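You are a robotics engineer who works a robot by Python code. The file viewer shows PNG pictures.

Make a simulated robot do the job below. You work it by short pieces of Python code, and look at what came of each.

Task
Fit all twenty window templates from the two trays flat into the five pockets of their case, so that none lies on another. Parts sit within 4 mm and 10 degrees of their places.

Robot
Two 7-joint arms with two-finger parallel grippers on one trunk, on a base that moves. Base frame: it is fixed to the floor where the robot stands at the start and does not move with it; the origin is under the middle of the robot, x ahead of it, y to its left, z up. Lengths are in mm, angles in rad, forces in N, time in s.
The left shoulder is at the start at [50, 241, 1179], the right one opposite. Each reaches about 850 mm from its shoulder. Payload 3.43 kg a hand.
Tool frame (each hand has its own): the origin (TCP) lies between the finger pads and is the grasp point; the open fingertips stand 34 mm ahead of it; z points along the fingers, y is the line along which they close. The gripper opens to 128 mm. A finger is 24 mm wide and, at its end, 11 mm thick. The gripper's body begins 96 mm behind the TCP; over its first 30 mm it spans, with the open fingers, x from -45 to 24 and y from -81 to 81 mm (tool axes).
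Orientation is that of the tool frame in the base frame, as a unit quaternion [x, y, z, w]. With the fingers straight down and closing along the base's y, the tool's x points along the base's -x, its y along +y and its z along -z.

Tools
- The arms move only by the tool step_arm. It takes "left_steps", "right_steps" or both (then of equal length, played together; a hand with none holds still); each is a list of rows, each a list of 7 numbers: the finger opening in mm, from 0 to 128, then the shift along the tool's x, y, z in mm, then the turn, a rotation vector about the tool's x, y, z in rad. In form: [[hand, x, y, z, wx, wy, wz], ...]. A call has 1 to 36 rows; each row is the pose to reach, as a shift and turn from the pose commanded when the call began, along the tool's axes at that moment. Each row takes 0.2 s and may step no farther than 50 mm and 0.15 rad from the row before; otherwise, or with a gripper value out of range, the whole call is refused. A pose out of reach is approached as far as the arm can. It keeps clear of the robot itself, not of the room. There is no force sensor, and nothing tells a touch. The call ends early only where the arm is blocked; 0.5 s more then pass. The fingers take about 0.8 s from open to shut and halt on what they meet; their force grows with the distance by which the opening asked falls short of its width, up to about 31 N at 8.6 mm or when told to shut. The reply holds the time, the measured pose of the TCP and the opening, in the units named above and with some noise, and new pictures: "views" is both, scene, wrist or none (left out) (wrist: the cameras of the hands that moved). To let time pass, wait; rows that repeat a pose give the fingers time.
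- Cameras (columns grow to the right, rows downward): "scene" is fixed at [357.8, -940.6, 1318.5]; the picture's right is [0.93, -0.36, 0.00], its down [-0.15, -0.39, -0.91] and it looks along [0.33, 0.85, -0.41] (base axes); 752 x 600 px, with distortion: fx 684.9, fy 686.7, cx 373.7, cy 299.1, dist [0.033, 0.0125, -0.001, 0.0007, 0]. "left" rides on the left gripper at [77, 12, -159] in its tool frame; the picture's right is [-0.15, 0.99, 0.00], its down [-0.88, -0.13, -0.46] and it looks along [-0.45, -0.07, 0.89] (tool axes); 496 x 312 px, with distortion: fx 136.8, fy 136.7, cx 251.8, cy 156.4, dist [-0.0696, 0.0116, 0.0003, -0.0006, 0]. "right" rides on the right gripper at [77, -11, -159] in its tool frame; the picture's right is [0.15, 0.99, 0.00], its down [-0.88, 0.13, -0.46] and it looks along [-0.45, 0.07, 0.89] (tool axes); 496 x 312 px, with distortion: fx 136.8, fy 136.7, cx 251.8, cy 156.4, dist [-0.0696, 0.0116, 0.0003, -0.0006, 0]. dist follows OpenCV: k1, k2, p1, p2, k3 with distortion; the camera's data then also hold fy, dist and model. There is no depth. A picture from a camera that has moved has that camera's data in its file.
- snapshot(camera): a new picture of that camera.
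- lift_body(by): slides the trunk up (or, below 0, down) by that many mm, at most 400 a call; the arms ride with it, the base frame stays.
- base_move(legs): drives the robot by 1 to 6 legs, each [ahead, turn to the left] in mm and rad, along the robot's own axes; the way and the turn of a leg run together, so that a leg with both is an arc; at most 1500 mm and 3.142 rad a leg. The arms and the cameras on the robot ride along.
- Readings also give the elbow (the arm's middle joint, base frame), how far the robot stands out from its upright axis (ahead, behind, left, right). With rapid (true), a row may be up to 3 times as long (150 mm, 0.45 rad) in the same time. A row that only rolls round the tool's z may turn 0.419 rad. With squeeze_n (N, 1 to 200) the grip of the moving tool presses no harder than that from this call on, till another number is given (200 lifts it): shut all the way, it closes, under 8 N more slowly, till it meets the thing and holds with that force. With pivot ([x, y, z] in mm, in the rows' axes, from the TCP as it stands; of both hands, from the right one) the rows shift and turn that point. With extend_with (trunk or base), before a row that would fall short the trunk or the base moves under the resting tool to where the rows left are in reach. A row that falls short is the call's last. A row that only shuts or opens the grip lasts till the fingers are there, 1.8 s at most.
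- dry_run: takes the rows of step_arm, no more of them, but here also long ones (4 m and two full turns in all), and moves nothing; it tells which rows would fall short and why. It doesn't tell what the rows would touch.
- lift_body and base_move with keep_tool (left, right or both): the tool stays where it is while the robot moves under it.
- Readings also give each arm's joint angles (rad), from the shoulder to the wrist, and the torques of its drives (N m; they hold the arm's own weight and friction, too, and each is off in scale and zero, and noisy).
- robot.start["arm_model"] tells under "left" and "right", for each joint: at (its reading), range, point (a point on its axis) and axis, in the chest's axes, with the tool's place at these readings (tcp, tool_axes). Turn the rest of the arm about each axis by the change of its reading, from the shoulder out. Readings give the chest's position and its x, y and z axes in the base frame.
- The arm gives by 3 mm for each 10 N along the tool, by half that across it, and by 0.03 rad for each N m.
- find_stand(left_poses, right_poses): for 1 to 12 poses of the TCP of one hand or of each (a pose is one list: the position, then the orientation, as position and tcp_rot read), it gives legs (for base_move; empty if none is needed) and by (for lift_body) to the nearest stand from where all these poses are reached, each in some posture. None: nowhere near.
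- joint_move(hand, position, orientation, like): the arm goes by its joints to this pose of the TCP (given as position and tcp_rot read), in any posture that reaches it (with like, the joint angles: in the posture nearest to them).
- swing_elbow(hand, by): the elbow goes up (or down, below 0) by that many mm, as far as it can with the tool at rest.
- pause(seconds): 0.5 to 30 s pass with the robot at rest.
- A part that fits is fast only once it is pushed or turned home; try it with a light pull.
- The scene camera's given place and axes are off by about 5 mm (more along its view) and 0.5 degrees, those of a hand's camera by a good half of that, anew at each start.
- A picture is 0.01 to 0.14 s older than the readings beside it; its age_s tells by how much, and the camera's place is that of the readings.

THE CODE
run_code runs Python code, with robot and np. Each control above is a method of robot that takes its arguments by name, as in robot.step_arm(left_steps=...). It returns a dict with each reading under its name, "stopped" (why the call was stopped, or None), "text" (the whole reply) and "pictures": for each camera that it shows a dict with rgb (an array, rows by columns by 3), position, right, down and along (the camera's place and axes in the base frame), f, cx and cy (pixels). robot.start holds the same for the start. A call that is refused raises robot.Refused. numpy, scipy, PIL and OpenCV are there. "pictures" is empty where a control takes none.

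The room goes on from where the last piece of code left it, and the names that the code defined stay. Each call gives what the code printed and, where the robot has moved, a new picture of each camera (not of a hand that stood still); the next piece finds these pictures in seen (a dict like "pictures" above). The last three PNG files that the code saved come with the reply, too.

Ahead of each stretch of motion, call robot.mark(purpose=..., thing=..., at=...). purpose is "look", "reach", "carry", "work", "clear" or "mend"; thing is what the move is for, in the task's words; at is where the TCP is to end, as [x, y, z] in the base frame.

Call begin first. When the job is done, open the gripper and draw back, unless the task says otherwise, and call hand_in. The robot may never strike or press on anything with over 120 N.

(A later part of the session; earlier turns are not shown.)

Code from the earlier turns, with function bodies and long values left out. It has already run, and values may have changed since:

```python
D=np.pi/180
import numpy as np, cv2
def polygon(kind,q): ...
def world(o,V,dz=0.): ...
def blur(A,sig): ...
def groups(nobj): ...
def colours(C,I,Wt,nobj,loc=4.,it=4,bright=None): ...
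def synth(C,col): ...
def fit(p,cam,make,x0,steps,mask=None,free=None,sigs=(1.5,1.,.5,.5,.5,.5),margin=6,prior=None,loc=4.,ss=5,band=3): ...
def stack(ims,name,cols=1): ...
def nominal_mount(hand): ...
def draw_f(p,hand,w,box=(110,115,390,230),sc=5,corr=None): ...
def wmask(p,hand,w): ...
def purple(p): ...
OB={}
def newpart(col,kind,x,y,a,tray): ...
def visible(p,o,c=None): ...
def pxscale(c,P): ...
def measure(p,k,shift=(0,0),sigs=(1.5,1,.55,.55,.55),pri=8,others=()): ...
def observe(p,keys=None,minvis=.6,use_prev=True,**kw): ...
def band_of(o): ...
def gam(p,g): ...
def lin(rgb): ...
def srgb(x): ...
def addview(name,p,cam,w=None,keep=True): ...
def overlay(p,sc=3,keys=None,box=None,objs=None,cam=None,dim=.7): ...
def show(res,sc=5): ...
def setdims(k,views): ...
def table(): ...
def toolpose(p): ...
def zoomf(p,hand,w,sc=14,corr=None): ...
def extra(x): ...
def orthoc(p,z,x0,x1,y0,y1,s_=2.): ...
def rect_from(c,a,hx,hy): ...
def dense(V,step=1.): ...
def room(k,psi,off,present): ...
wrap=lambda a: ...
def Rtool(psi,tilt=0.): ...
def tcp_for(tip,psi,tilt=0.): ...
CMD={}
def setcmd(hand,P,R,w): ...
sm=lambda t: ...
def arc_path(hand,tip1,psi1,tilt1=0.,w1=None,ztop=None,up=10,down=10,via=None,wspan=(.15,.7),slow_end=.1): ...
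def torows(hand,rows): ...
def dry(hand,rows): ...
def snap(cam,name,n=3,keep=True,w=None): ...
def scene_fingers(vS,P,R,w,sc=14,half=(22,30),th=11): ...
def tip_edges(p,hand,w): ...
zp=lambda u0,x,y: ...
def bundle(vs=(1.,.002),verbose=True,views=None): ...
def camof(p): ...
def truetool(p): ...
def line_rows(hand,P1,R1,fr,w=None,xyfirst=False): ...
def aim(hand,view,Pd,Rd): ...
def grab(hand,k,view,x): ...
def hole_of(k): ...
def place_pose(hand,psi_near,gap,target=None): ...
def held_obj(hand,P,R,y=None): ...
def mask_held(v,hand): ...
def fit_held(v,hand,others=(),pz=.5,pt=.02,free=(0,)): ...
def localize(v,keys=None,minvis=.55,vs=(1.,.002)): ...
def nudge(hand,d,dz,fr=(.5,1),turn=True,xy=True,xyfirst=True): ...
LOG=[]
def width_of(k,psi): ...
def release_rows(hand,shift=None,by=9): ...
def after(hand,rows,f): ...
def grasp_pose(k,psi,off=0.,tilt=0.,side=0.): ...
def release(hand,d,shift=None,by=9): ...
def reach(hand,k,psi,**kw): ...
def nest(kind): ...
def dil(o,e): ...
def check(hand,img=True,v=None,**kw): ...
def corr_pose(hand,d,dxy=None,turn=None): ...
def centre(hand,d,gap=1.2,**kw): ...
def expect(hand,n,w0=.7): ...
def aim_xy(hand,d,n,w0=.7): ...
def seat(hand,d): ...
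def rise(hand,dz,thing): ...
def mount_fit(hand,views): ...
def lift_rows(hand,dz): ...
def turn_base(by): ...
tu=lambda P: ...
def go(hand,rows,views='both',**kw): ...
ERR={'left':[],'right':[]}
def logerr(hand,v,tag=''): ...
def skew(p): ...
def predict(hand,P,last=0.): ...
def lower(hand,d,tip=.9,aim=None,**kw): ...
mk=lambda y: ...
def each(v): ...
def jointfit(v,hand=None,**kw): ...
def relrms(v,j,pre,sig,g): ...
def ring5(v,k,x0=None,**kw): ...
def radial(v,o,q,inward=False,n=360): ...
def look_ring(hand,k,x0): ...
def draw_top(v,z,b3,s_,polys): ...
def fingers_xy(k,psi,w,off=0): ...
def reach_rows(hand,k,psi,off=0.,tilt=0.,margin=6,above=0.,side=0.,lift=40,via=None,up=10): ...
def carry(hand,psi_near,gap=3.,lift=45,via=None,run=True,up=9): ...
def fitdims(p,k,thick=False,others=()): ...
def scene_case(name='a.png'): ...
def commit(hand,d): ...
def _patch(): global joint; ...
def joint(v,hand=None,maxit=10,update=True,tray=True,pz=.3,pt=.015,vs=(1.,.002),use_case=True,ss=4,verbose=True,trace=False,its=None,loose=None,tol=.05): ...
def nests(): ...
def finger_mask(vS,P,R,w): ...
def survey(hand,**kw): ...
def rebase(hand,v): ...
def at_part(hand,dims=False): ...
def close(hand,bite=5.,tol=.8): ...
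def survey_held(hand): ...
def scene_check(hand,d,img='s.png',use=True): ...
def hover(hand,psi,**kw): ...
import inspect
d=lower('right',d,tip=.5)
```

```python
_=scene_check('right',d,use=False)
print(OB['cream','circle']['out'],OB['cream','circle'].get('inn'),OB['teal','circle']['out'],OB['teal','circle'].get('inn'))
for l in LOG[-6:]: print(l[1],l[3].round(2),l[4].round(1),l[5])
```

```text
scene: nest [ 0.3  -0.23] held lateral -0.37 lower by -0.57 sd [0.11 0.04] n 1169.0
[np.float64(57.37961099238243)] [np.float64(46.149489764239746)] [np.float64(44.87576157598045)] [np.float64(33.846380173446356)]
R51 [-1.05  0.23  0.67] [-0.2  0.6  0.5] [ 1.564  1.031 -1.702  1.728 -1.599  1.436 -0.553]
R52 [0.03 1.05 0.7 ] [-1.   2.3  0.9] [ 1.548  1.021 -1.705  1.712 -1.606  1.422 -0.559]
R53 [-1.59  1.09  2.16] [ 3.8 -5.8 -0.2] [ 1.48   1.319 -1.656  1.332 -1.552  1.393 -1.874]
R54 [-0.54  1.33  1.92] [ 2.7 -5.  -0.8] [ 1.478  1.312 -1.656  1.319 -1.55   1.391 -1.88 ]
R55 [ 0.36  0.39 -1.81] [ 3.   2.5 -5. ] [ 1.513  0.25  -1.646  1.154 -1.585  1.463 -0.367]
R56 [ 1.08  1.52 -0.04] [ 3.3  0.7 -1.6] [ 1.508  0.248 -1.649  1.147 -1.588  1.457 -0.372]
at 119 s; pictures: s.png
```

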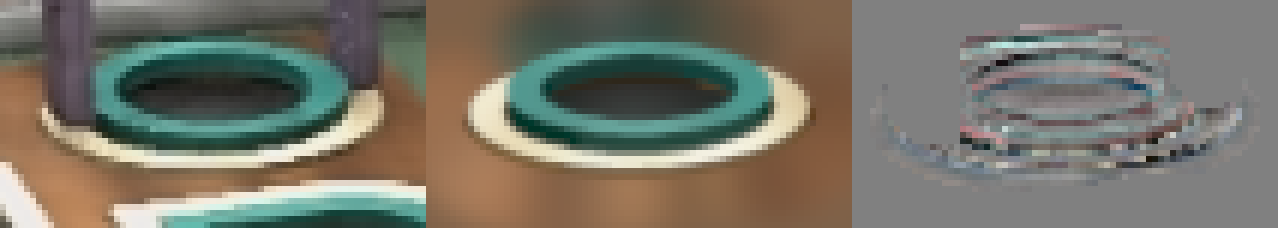

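```python
c=CMD['right']; P=c['P']+[-1.0,-1.0,-.9]
go('right',line_rows('right',P,c['R'],[.5,1],xyfirst=True),views='wrist'); d=check('right'); _=scene_check('right',d,use=False)
```

```text
t 119.0 rows 2 w 89.1 stopped None | tcp [765.9 305.2 890.8] err [0.74 1.34 0.66] rot err [ 3.8 -0.3 -2.7] read-cam [ 0.3 -0.6  1.1]
  q [1.506, 0.251, -1.649, 1.155, -1.59, 1.456, -0.367] elbow [640.8, 33.8, 1161.9] chest [214.1, 215.4, 1182.9]
  torques [15.04, -0.01, 5.7, 0.71, 0.09, -0.16, -0.07]
  R57: 3 groups adj [-0.  -0.6  0.4  0.8 -0.   0.7] sd [0.1 0.1 0.1] its 10 last 0.12 moved {('cream', 'hex'): [-0.18, 0.33, -1.7], 'case': [-0.36, 0.67, -0.13]}
  to hole [ 0.3  -0.32] (pocket [ 0.29 -0.89]) turn 0.0 mrad; bottom -1.96 over rim; tips 0.79; part tilt [-12.   9.] slip [-0.02   0.016  0.125  0.     0.026  0.152] [6s]
  true-cmd [ 0.63  1.84 -0.02] [ 4.6 -0.4 -3.3]
  scene: nest [0.57 0.01] held lateral -0.42 lower by -0.41 sd [0.1  0.05] n 1123.0
at 119 s; pictures: scene, h.png, s.png
```

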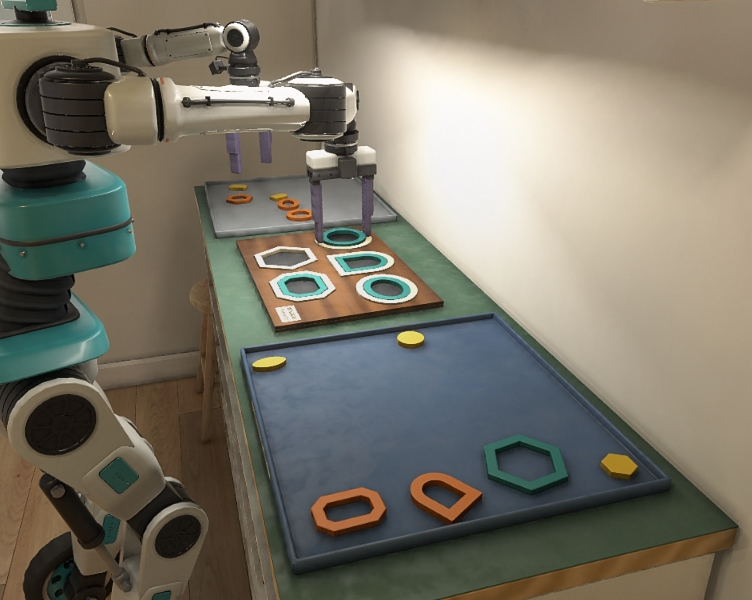

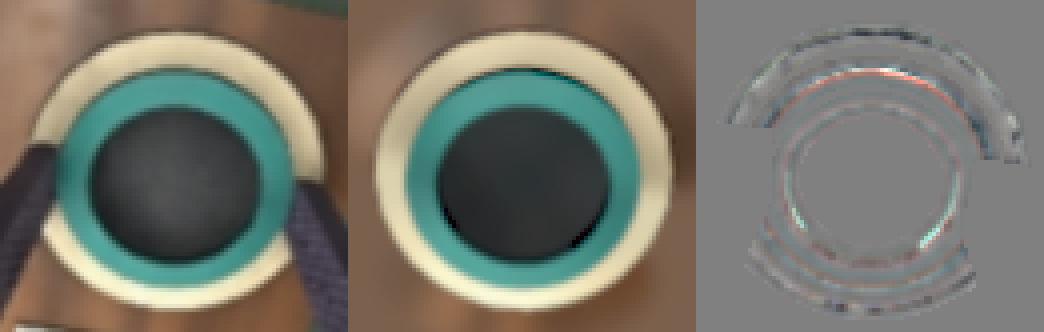

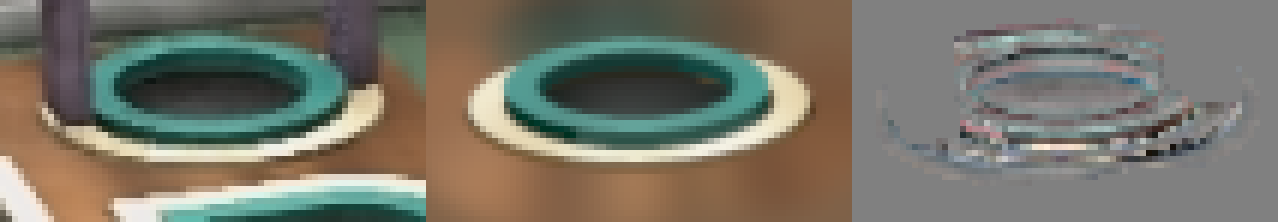

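```python
release('right',d,by=8); scene_case()
pres=[k for k,o in OB.items() if o.get('grp') in('R','L') and not o.get('held')]
a=OB['teal','hex']['a']/D; print(a)
for ps in (a-60,a-120,a-180): print(ps,np.round(room(('teal','hex'),ps*D,0,pres),1))
print(OB['cream','hex']['a']/D, OB['P','hex']['a']/D)
```

```text
t 119.8 rows 1 w 97.4 stopped None
  q [1.506, 0.251, -1.649, 1.155, -1.588, 1.456, -0.367] elbow [640.8, 33.8, 1161.9] chest [214.1, 215.4, 1182.9]
  torques [15.19, -0.3, 5.54, 0.84, 0.06, -0.05, -0.05]
6.3481012982419704
-53.65189870175803 [82.4 99.  48.6]
-113.65189870175803 [82.4 41.  99. ]
-173.65189870175803 [82.4 26.1 99. ]
-32.75874652234831 87.28686921509049
at 120 s; pictures: scene, right, a.png
```

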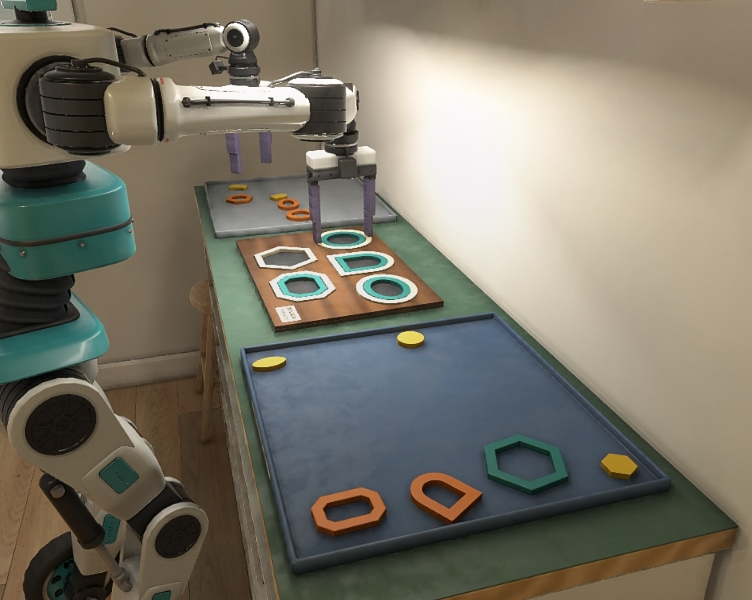

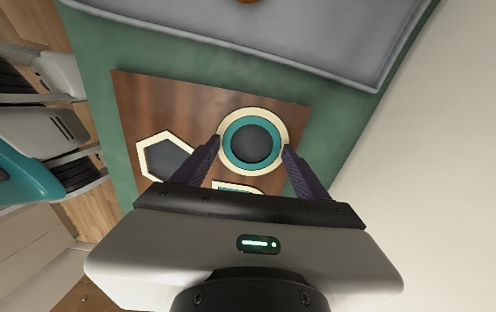

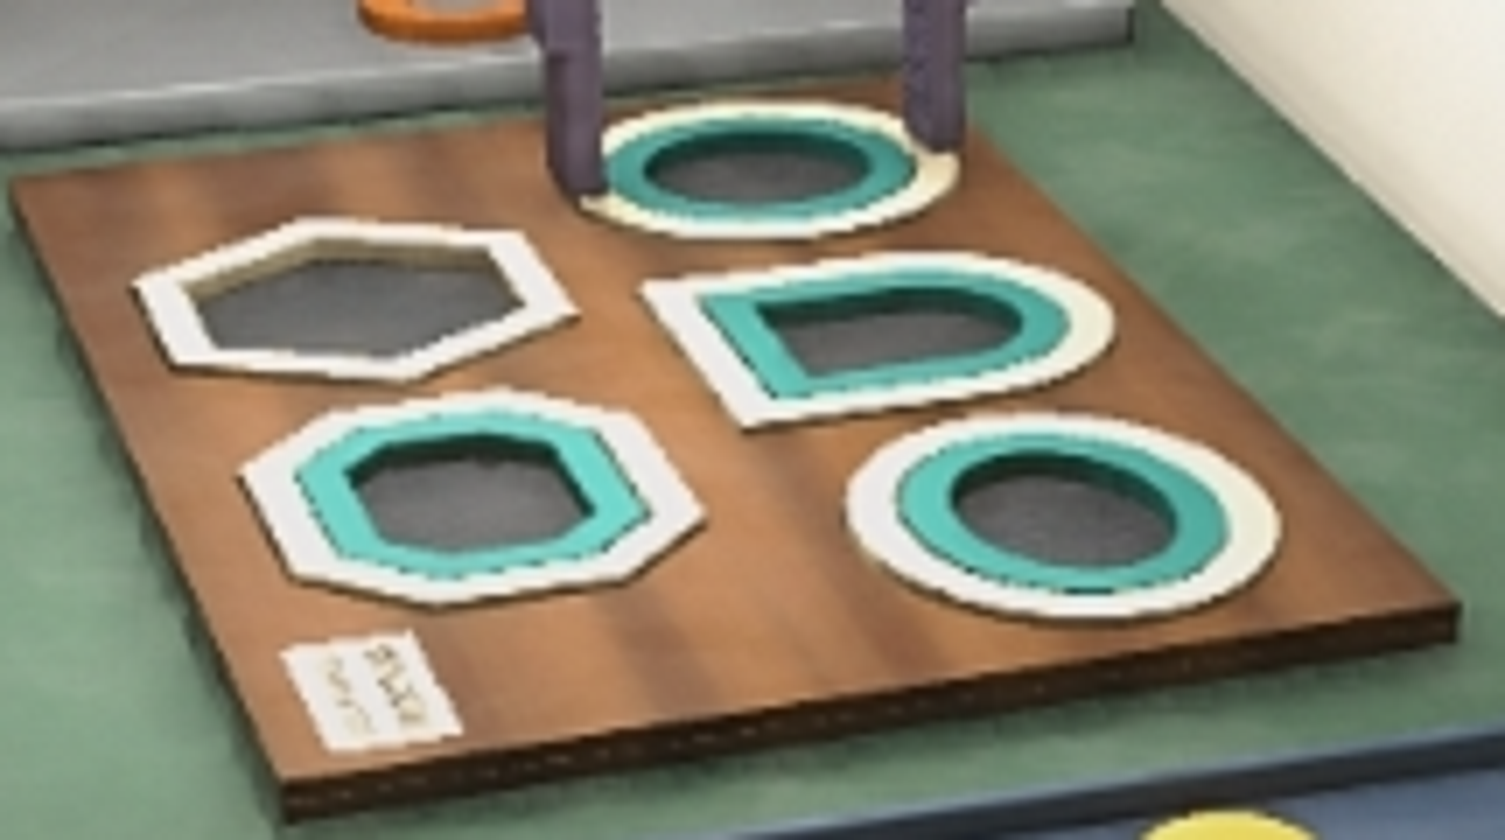

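```python
v=reach('right',('teal','hex'),OB['teal','hex']['a']-120*D)
```

```text
t 124.5 rows 22 w 95.5 stopped None | tcp [ 722.6 -439.1  882. ] err [ 1.23  0.28 -1.04] rot err [ 3.6  2.1 -0.4] read-cam [ 0.  -0.3 -2. ]
  q [1.323, 1.435, -1.585, 0.628, -1.379, 1.396, -1.688] elbow [478.5, -270.1, 1166.9] chest [214.2, 215.4, 1182.3]
  torques [5.18, 4.34, 3.92, -0.2, 0.0, -0.14, 0.0]
  R58: 3 groups adj [ 0.1 -0.1 -0.3  1.  -0.  -0.4] sd [0.25 0.22 0.24] its 7 last 0.15 moved {('orange', 'oct'): [-0.34, 0.3, 1.88], ('yellow', 'hex'): [0.22, -0.28, -8.69]}
  true-cmd [ 1.46  0.64 -0.88] [ 4.7  2.  -0.1]
  size [41.21] 10.42 -> [41.16] 10.26 at [ 0.11 -0.05]
  to grasp (tool axes) [-0.78 -2.75 -1.7 ] rot [-4.7 -2.   0.1]
at 125 s; pictures: scene, right, g.png
```

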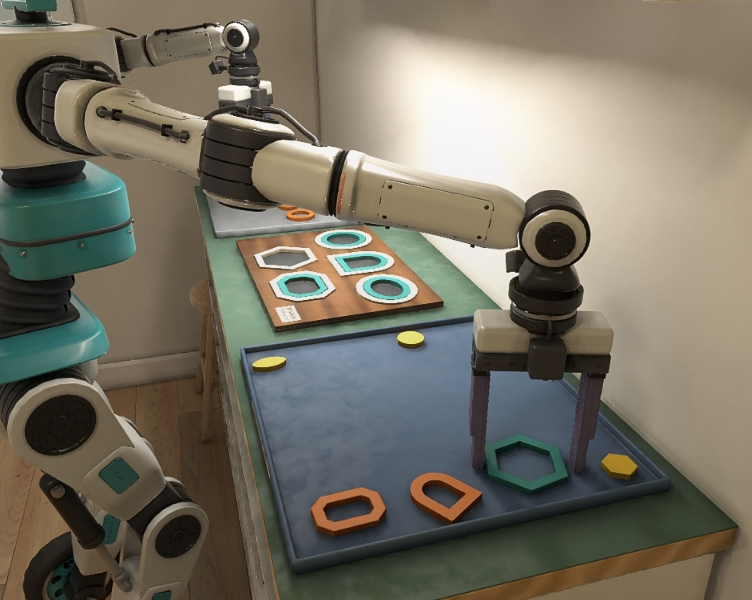

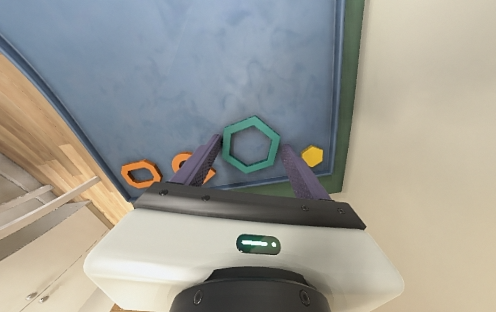

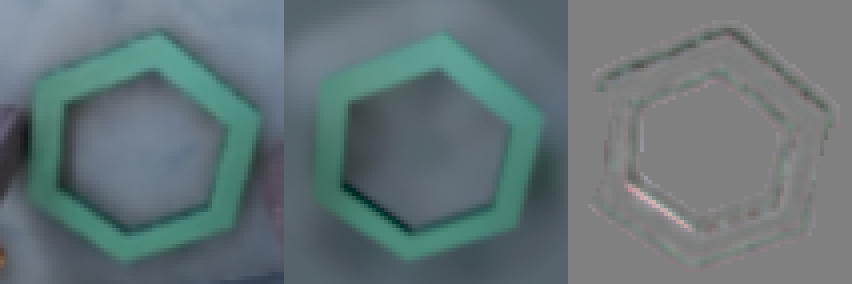

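```python
v=close('right')
```

```text
t 125.4 rows 2 w 82.9 stopped None | tcp [ 720.4 -438.7  883.5] err [ 1.33  0.38 -0.9 ] rot err [0.7 1.2 0.9] read-cam [-0.1 -1.  -0.9]
  q [1.326, 1.45, -1.581, 0.651, -1.386, 1.398, -1.679] elbow [474.3, -274.3, 1169.5] chest [214.1, 215.4, 1182.3]
  torques [4.71, 3.51, 3.92, -1.03, 0.11, -0.04, -0.06]
  R59: 3 groups adj [ 0.4 -0.2 -0.1 -0.4 -0.  -0.6] sd [0.3  0.22 0.23] its 7 last 0.32 moved {('teal', 'hex'): [0.64, -0.04, -10.39]}
  true-cmd [ 1.79  0.43 -0.9 ] [0.4 1.6 1.4]
in hand [ 0.13 -0.29 29.84] tips below top 4.16
  width 82.7 read 82.9 part moved [ 0.64 -0.04]
at 125 s; pictures: scene, right
```

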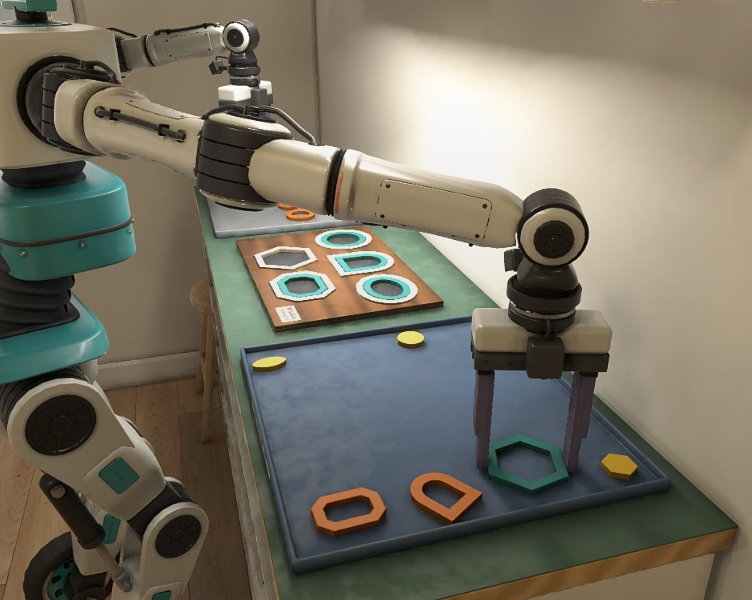

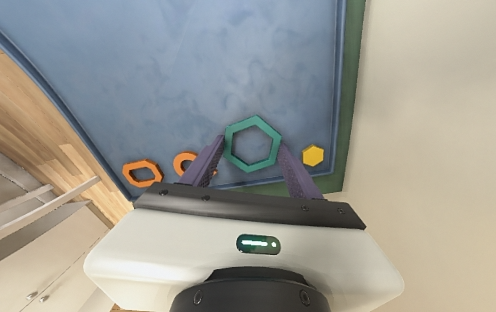

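```python
d=hover('right',-93*D)
```

```text
t 129.7 rows 20 w 82.9 stopped None | tcp [633.  250.8 897.5] err [2.03 1.39 1.84] rot err [ 5.3 -1.8 -3.4] read-cam [-3.1  1.   0.1]
  q [1.405, 0.522, -1.531, 1.88, -1.721, 1.569, 0.11] elbow [634.2, -51.4, 1133.8] chest [212.9, 217.6, 1180.4]
  torques [11.7, 0.26, 6.61, 1.66, 0.02, -0.2, -0.06]
  R60: 4 groups adj [-1.9 -0.4  0.2 -1.8 -2.7 -5.3] sd [0.08 0.09 0.07] its 10 last 0.15 moved {('cream', 'circle'): [-1.07, -0.27, 0.0], ('teal', 'circle'): [-0.98, -0.25, 0.0], ('cream', 'hex'): [-0.51, -0.62, 5.54], ('cream', 'arch'): [-0.9, 0.51, -0.14], 'case': [-1.01, 0.34, 2.55]}
  to hole [ 0.07 -0.49] (pocket [ 0.3  -0.44]) turn -2.2 mrad; bottom 4.98 over rim; tips 7.85; part tilt [-3. -4.] slip [-0.469  0.128 -0.419  0.008 -0.008  0.238] [21s]
  true-cmd [-0.34  1.04  1.61] [2.9 2.7 0.1]
  scene: nest [ 0.27 -0.36] held lateral 0.43 lower by -1.0 sd [0.07 0.03] n 1553.0
  -> to hole [-0.01 -0.74] bottom 5.63
at 130 s; pictures: scene, right, h.png, s.png
```

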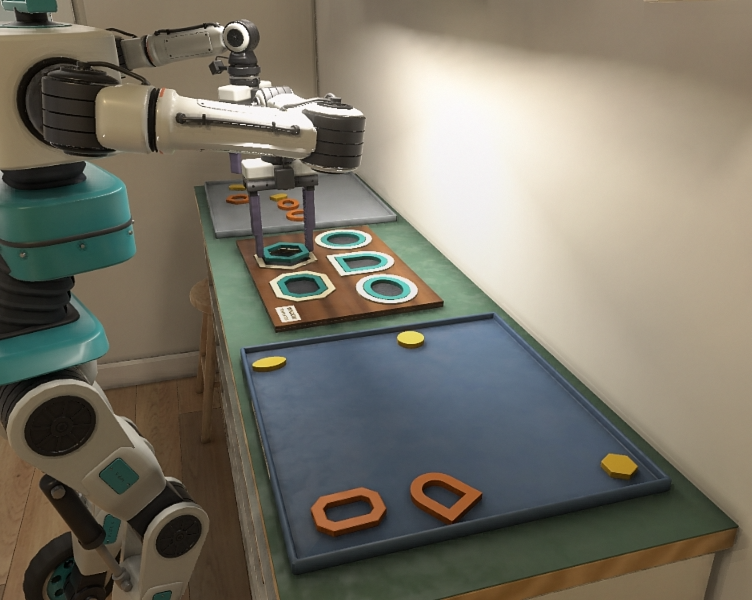

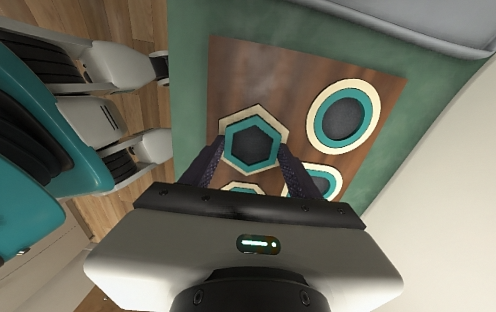

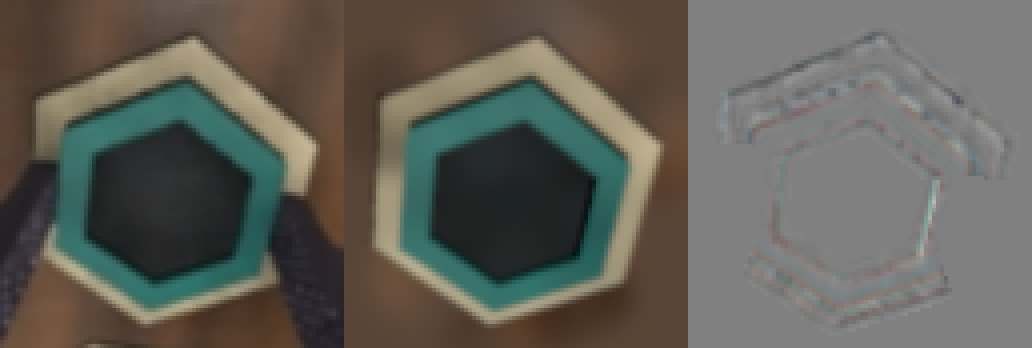

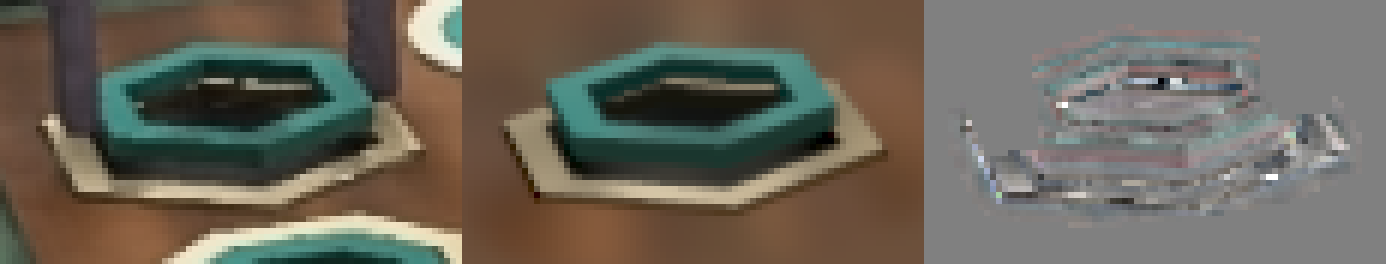

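```python
print(predict('right',CMD['right']['P'],last=.3), ERR['right'][-1][1])
d=lower('right',d,tip=.2,aim=d['d']+[-.3,-.4])
```

```text
[-0.13656403  0.95249945  1.13327376] [-0.33766374  1.04495277  1.61045519]
  shift [-0.51 -1.05  0.  ] -7.18
t 130.6 rows 3 w 82.9 stopped None | tcp [632.7 249.3 891.3] err [2.3  0.92 2.82] rot err [ 2.6 -1.1 -2.4] read-cam [-1.4 -0.3 -0.6]
  q [1.395, 0.527, -1.539, 1.88, -1.733, 1.56, 0.108] elbow [635.0, -53.3, 1131.8] chest [212.6, 217.8, 1180.5]
  torques [10.56, 0.53, 5.18, 1.1, -0.2, 0.0, -0.16]
  R61: 4 groups adj [-1.8 -0.1  1.1  0.2 -2.6 -3.5] sd [0.08 0.08 0.07] its 10 last 0.07 moved {('cream', 'hex'): [-0.07, -0.42, -0.44], ('cream', 'arch'): [-0.43, 0.15, 3.25], ('teal', 'arch'): [-0.4, 0.19, 1.57], 'case': [-1.42, 0.4, 1.7]}
  to hole [0.07 0.62] (pocket [0.38 1.09]) turn -4.0 mrad; bottom -1.21 over rim; tips 0.88; part tilt [-5. -7.] slip [ 0.039  0.07  -0.255  0.002 -0.003  0.181] [25s]
  true-cmd [0.06 0.27 1.81] [ 2.4  2.8 -0.5]
at 131 s; pictures: scene, right, h.png
```

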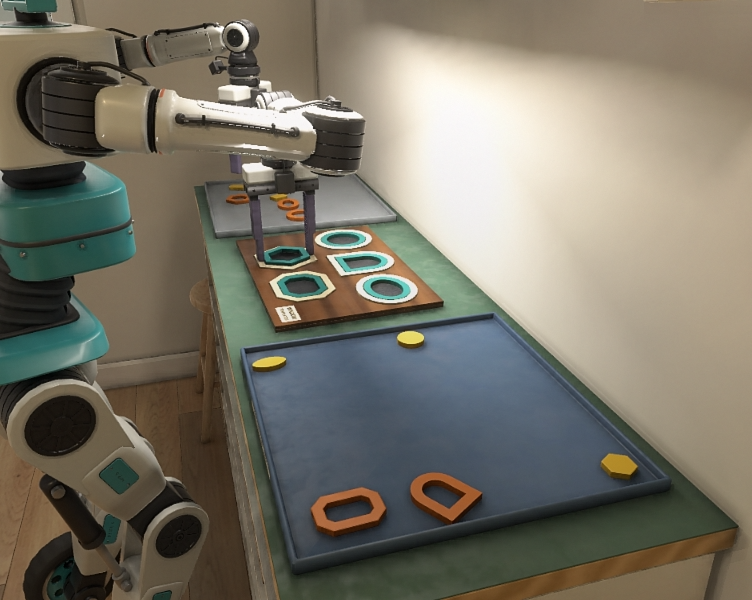

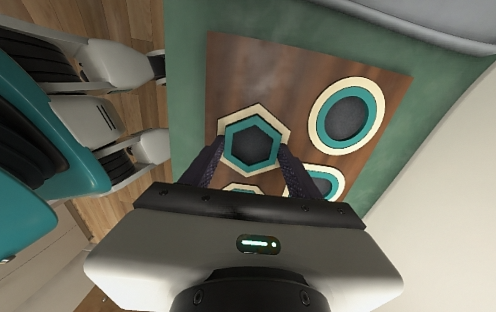

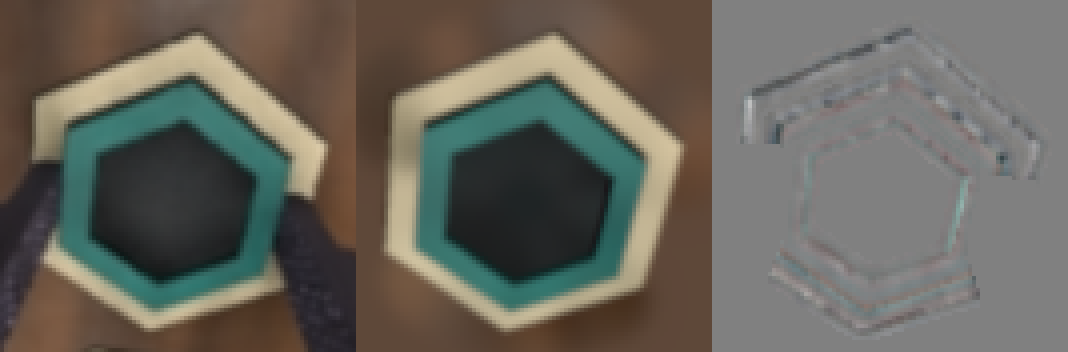

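```python
_=scene_check('right',d,use=False); print(OB['cream','hex']['inn'],OB['teal','hex']['out'])
```

```text
scene: nest [0.16 0.05] held lateral 0.8 lower by 0.11 sd [0.08 0.03] n 1297.0
[np.float64(43.04329483291677)] [np.float64(41.21384654883419)]
at 131 s; pictures: s.png
```

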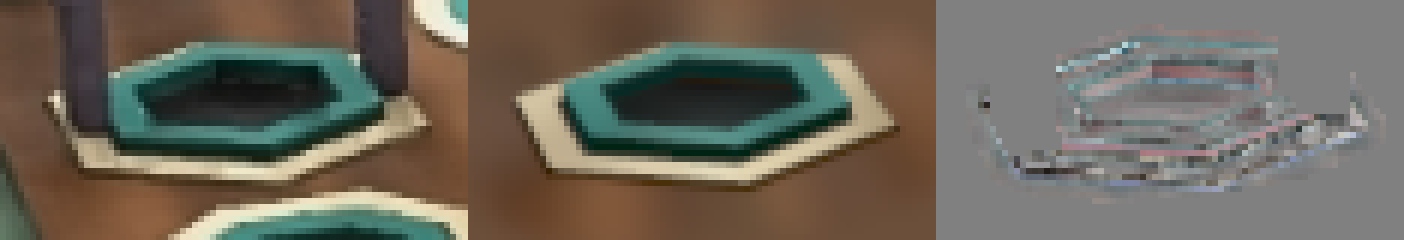

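```python
release('right',d,shift=np.array([0,.6,-.6]),by=8); scene_case()
pres=[k for k,o in OB.items() if o.get('grp') in('R','L') and not o.get('held')]
a=OB['orange','oct']['a']/D; print(a,OB['orange','oct']['out'])
for ps in (a-90,a-180): print(ps,np.round(room(('orange','oct'),ps*D,0,pres),1))
print(OB['teal','oct']['a']/D, OB['teal','oct']['inn'])
```

```text
t 131.4 rows 2 w 90.6 stopped None
  q [1.393, 0.525, -1.539, 1.878, -1.735, 1.56, 0.108] elbow [632.4, -51.5, 1131.4] chest [212.7, 217.5, 1180.4]
  torques [10.02, -0.42, 5.09, 1.55, 0.16, -0.21, -0.06]
-2.3699020866440255 [np.float64(34.920750181546765), np.float64(24.94290918915833), np.float64(12.724864555873442)]
-92.36990208664403 [69.8 31.9 22.6]
-182.36990208664403 [49.9 27.5 99. ]
87.12553375998418 [np.float64(36.68854001720621), np.float64(26.74571331339106), np.float64(13.81892990555325)]
at 131 s; pictures: scene, right, a.png
```

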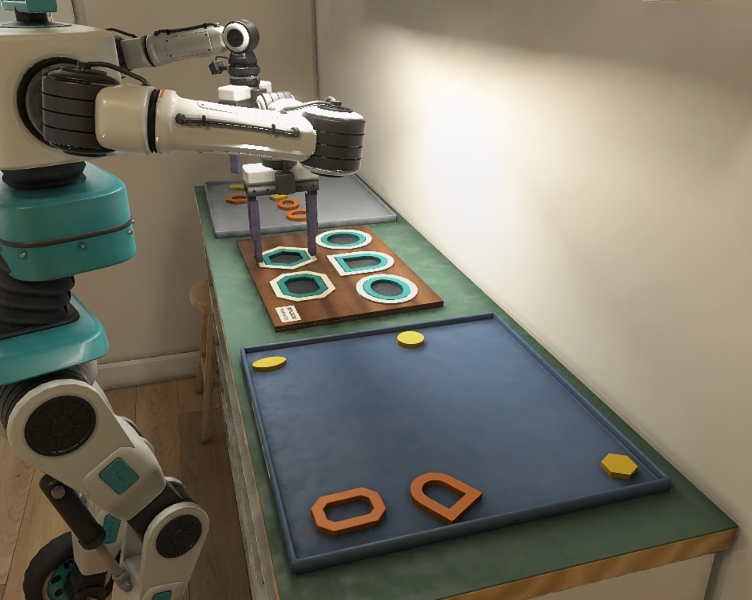

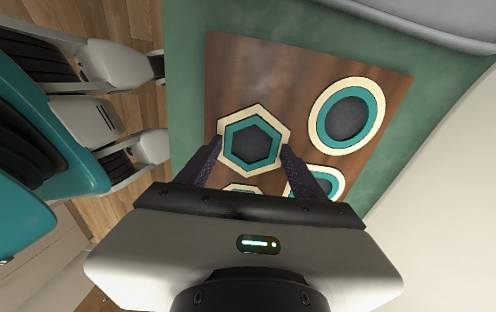

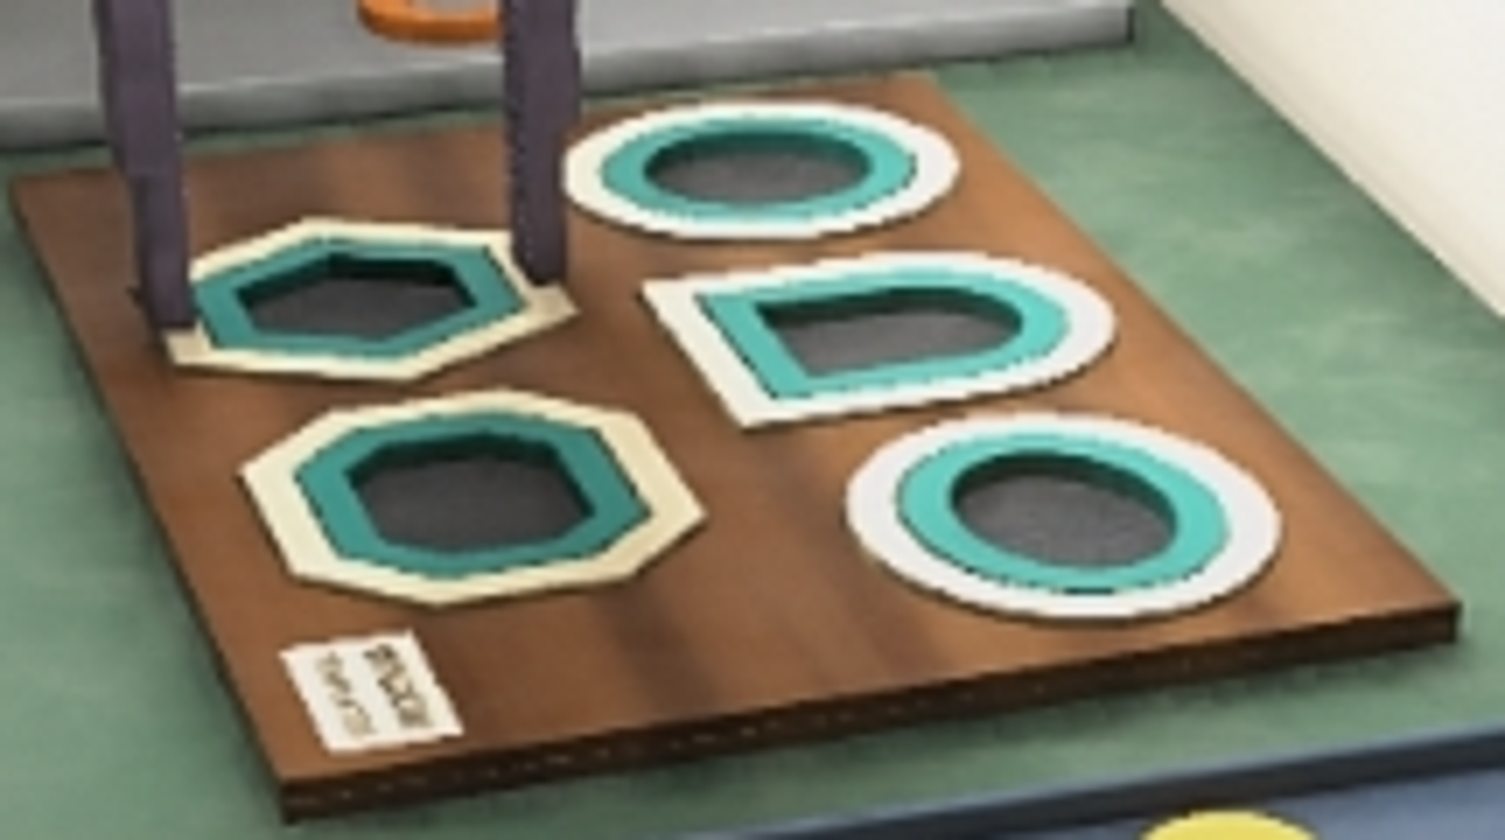

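```python
v=reach('right',('orange','oct'),OB['orange','oct']['a']-180*D)
```

```text
t 135.9 rows 21 w 61.8 stopped None | tcp [ 517.  -440.4  883.2] err [ 1.02 -1.32 -0.73] rot err [ 2.5 -0.5 -1.6] read-cam [-0.4 -0.1 -0.3]
  q [1.454, 2.159, -1.747, 1.452, -1.466, 1.307, -0.389] elbow [260.3, -301.7, 1191.8] chest [212.8, 217.6, 1180.1]
  torques [-2.92, 1.23, 6.31, 0.08, -0.02, -0.15, -0.05]
  R62: 3 groups adj [ 0.2 -0.9 -0.6 -1.2  0.9 -0.6] sd [0.18 0.16 0.13] its 6 last 0.05 moved {('yellow', 'oval'): [0.08, 0.3, -11.42], ('orange', 'oct'): [-0.21, -0.5, -5.03]}
  true-cmd [ 1.95 -1.62 -0.5 ] [ 1.8  0.6 -0.7]
  size [34.92 24.94 12.72] 10.33 -> [34.82 24.9  12.59] 10.44 at [ 0.01 -0.06]
  to grasp (tool axes) [-1.75 -1.75 -0.36] rot [-1.8 -0.6  0.7]
at 136 s; pictures: scene, right, g.png
```

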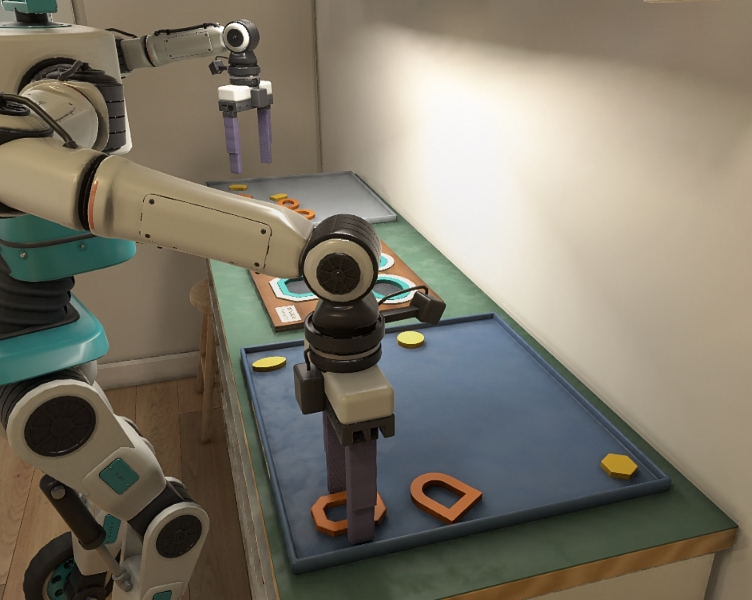

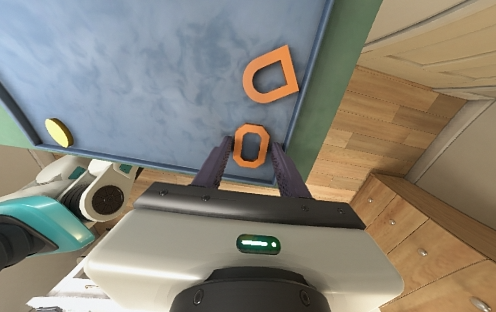

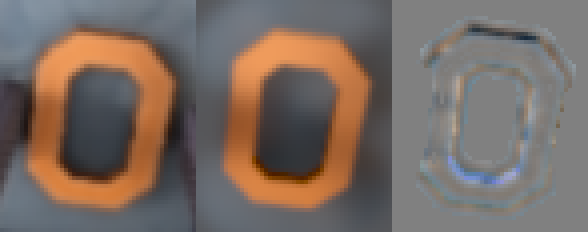

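```python
v=close('right')
```

```text
t 136.8 rows 2 w 50.3 stopped None | tcp [ 516.1 -437.8  882.4] err [ 1.5  -0.16 -1.83] rot err [ 2.  -3.3 -1.6] read-cam [-1.6 -0.1 -0.5]
  q [1.45, 2.168, -1.745, 1.47, -1.47, 1.304, -0.38] elbow [258.5, -301.7, 1194.6] chest [212.9, 217.6, 1180.1]
  torques [-3.29, 1.51, 6.2, 0.04, 0.04, -0.16, 0.0]
  R63: 3 groups adj [ 0.7  0.   0.  -1.6  0.3 -0.7] sd [0.21 0.16 0.14] its 7 last 0.05 moved {('orange', 'oct'): [-0.4, 0.77, -0.26]}
  true-cmd [ 1.3  -0.93 -1.72] [ 1.8 -1.8 -0.8]
in hand [-0.15 -0.39 28.91] tips below top 5.09
  width 50.1 read 50.3 part moved [-0.4   0.77]
at 137 s; pictures: scene, right
```

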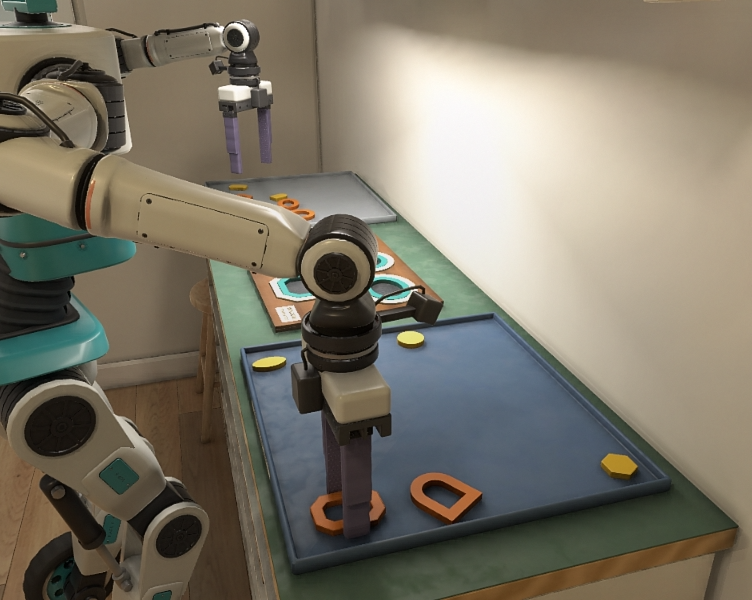

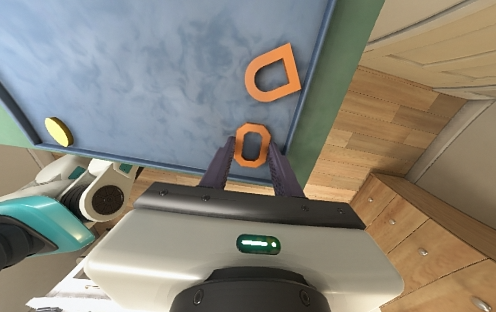

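```python
d=hover('right',-93*D)
```

```text
t 140.5 rows 17 w 50.3 stopped None | tcp [626.8 110.1 894.2] err [2.8  0.35 0.45] rot err [5.8 0.9 0.2] read-cam [-2.5 -0.9  0.6]
  q [1.354, 1.007, -1.51, 2.18, -1.731, 1.531, -0.058] elbow [574.5, -189.4, 1144.1] chest [213.4, 217.2, 1180.9]
  torques [8.72, 1.37, 5.46, 1.39, 0.06, -0.15, -0.08]
  R64: 5 groups adj [-1.3  0.1 -0.1  0.3 -0.3 -2.4] sd [0.06 0.05 0.04] its 10 last 0.1 moved {('cream', 'oval'): [-1.0, 0.1, 1.68], ('teal', 'oval'): [0.06, 0.57, 2.72], ('teal', 'hex'): [-0.08, -0.55, 0.74], ('teal', 'oct'): [-0.14, -0.61, 6.36], ('cream', 'arch'): [0.7, -0.38, -3.23], 'case': [-1.03, -0.17, 1.7]}
  to hole [-2.1  -0.48] (pocket [-1.25  0.09]) turn -0.2 mrad; bottom 2.16 over rim; tips 4.98; part tilt [18.  1.] slip [-0.098  0.449  0.438  0.004  0.014 -0.038] [37s]
  true-cmd [1.45 0.2  0.59] [5.9 2.2 2.2]
  scene: nest [0.73 0.2 ] held lateral -0.2 lower by -0.48 sd [0.04 0.03] n 1731.0
  -> to hole [-2.04 -0.62] bottom 2.47
at 141 s; pictures: scene, right, h.png, s.png
```

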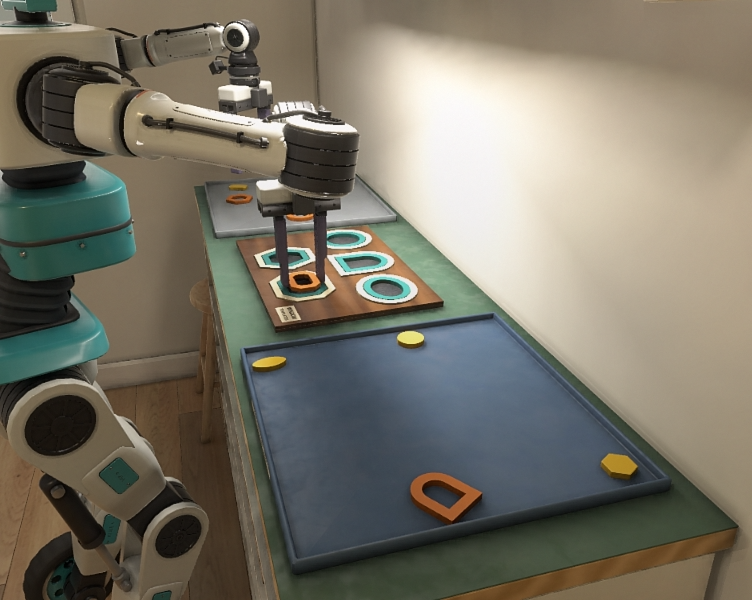

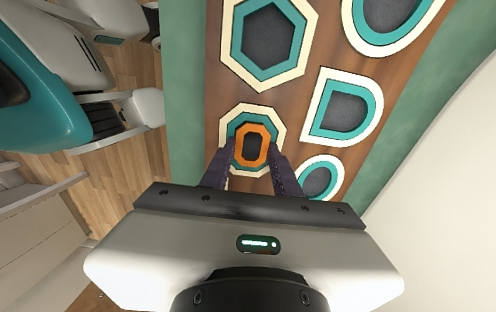

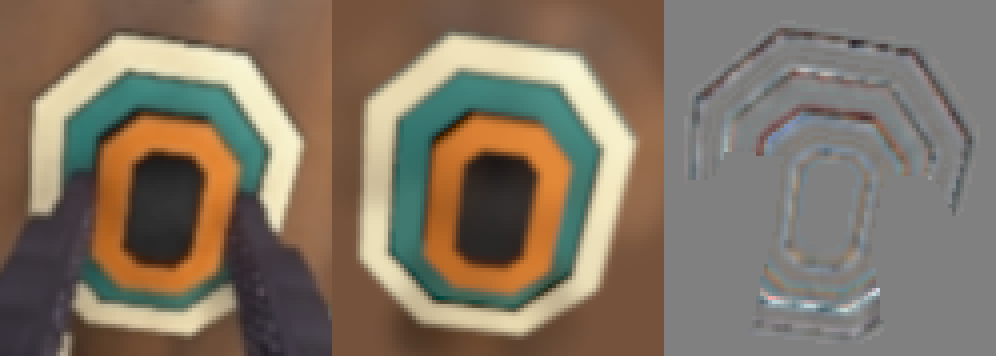

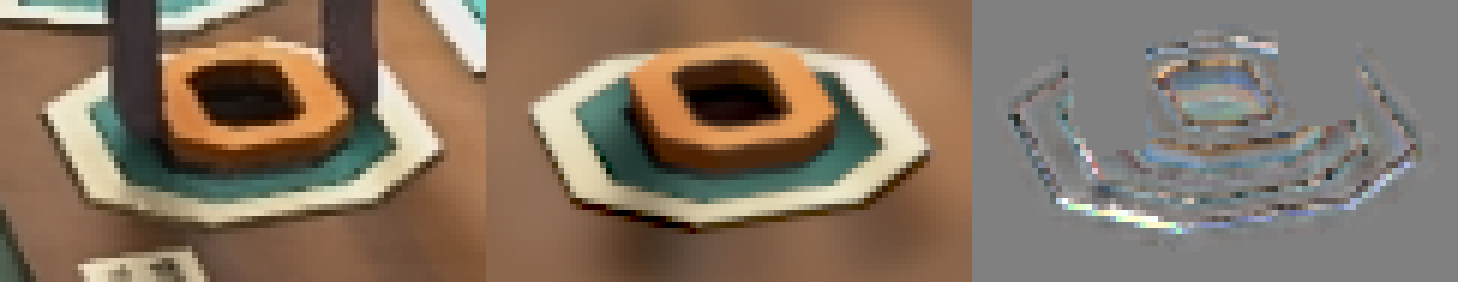

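```python
print(predict('right',CMD['right']['P'],last=.3), ERR['right'][-1][1])
d=lower('right',d,tip=.3,aim=d['d']*.75+d['dp']*.25+[-.3,0])
```

```text
[0.85663556 0.27366785 0.74470826] [1.44709875 0.20131081 0.59118263]
  shift [-1.54 -0.55  0.  ] -4.83
t 141.3 rows 3 w 50.3 stopped None | tcp [623.5 109.8 889.8] err [0.99 0.65 0.87] rot err [ 7.4  0.9 -0.3] read-cam [-0.7 -0.1  0.5]
  q [1.346, 1.007, -1.515, 2.187, -1.745, 1.525, -0.051] elbow [575.4, -188.9, 1142.6] chest [213.3, 217.2, 1180.9]
  torques [8.2, 0.98, 5.04, 1.86, 0.0, -0.22, -0.04]
  R65: 5 groups adj [-0.6 -0.4 -0.5 -3.1 -1.7 -1. ] sd [0.05 0.04 0.04] its 10 last 0.09 moved {('teal', 'oct'): [0.34, -0.35, -0.41], 'case': [-0.88, -0.02, 2.0]}
  to hole [ 1.25 -0.86] (pocket [1.76 0.07]) turn 4.5 mrad; bottom -1.54 over rim; tips 0.99; part tilt [21.  1.] slip [ 0.023 -0.058  0.135 -0.003  0.005 -0.038] [36s]
  true-cmd [0.05 0.68 1.42] [ 4.1  2.5 -0.1]
at 141 s; pictures: scene, right, h.png
```

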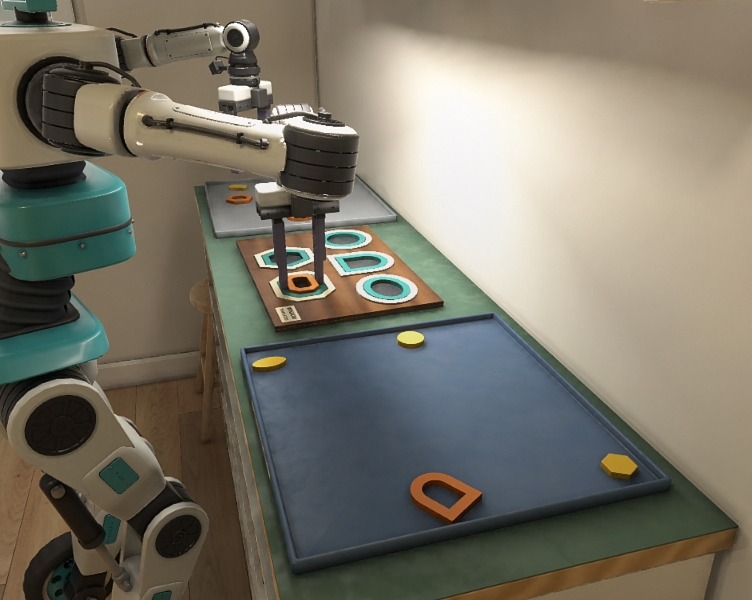

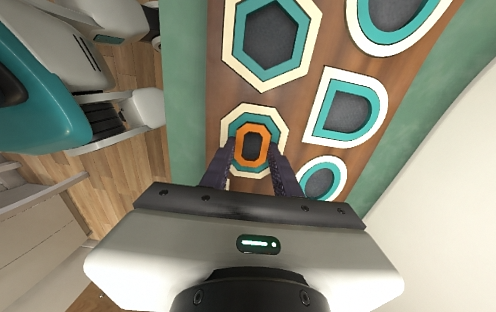

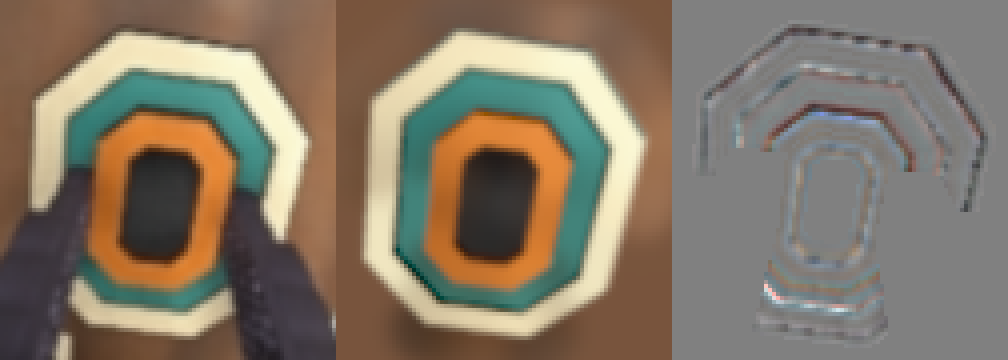

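```python
_=scene_check('right',d,use=False)
```

```text
scene: nest [0.88 0.36] held lateral -0.1 lower by 0.07 sd [0.06 0.03] n 1662.0
at 141 s; pictures: s.png
```

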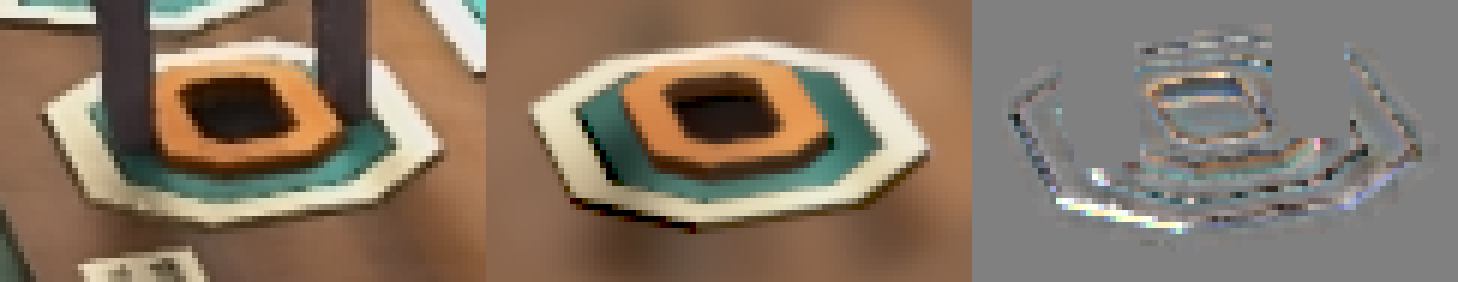

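```python
release('right',d,shift=np.array([1.0,-.2,-.4]),by=8); scene_case()
pres=[k for k,o in OB.items() if o.get('grp') in('R','L') and not o.get('held')]
a=OB['orange','arch']['a']/D; print(a,OB['orange','arch']['out'],OB['orange','arch']['inn'])
for off in (0,3,5,7): print(off,np.round(room(('orange','arch'),(a-180)*D,off,pres),1))
print(OB['teal','arch']['a']/D, OB['teal','arch']['inn'])
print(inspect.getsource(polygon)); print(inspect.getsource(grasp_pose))
```

```text
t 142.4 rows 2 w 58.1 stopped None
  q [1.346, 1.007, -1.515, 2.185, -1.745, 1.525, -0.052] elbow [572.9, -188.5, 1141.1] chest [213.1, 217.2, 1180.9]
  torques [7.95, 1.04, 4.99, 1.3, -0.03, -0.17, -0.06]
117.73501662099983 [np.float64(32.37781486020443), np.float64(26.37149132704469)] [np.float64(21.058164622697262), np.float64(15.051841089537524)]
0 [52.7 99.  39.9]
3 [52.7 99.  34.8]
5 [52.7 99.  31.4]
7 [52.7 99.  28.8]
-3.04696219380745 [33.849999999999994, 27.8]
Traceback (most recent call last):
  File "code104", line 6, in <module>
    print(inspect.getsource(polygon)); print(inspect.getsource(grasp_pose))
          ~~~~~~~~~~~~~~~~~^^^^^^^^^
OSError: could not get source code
at 142 s; pictures: scene, right, a.png
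```

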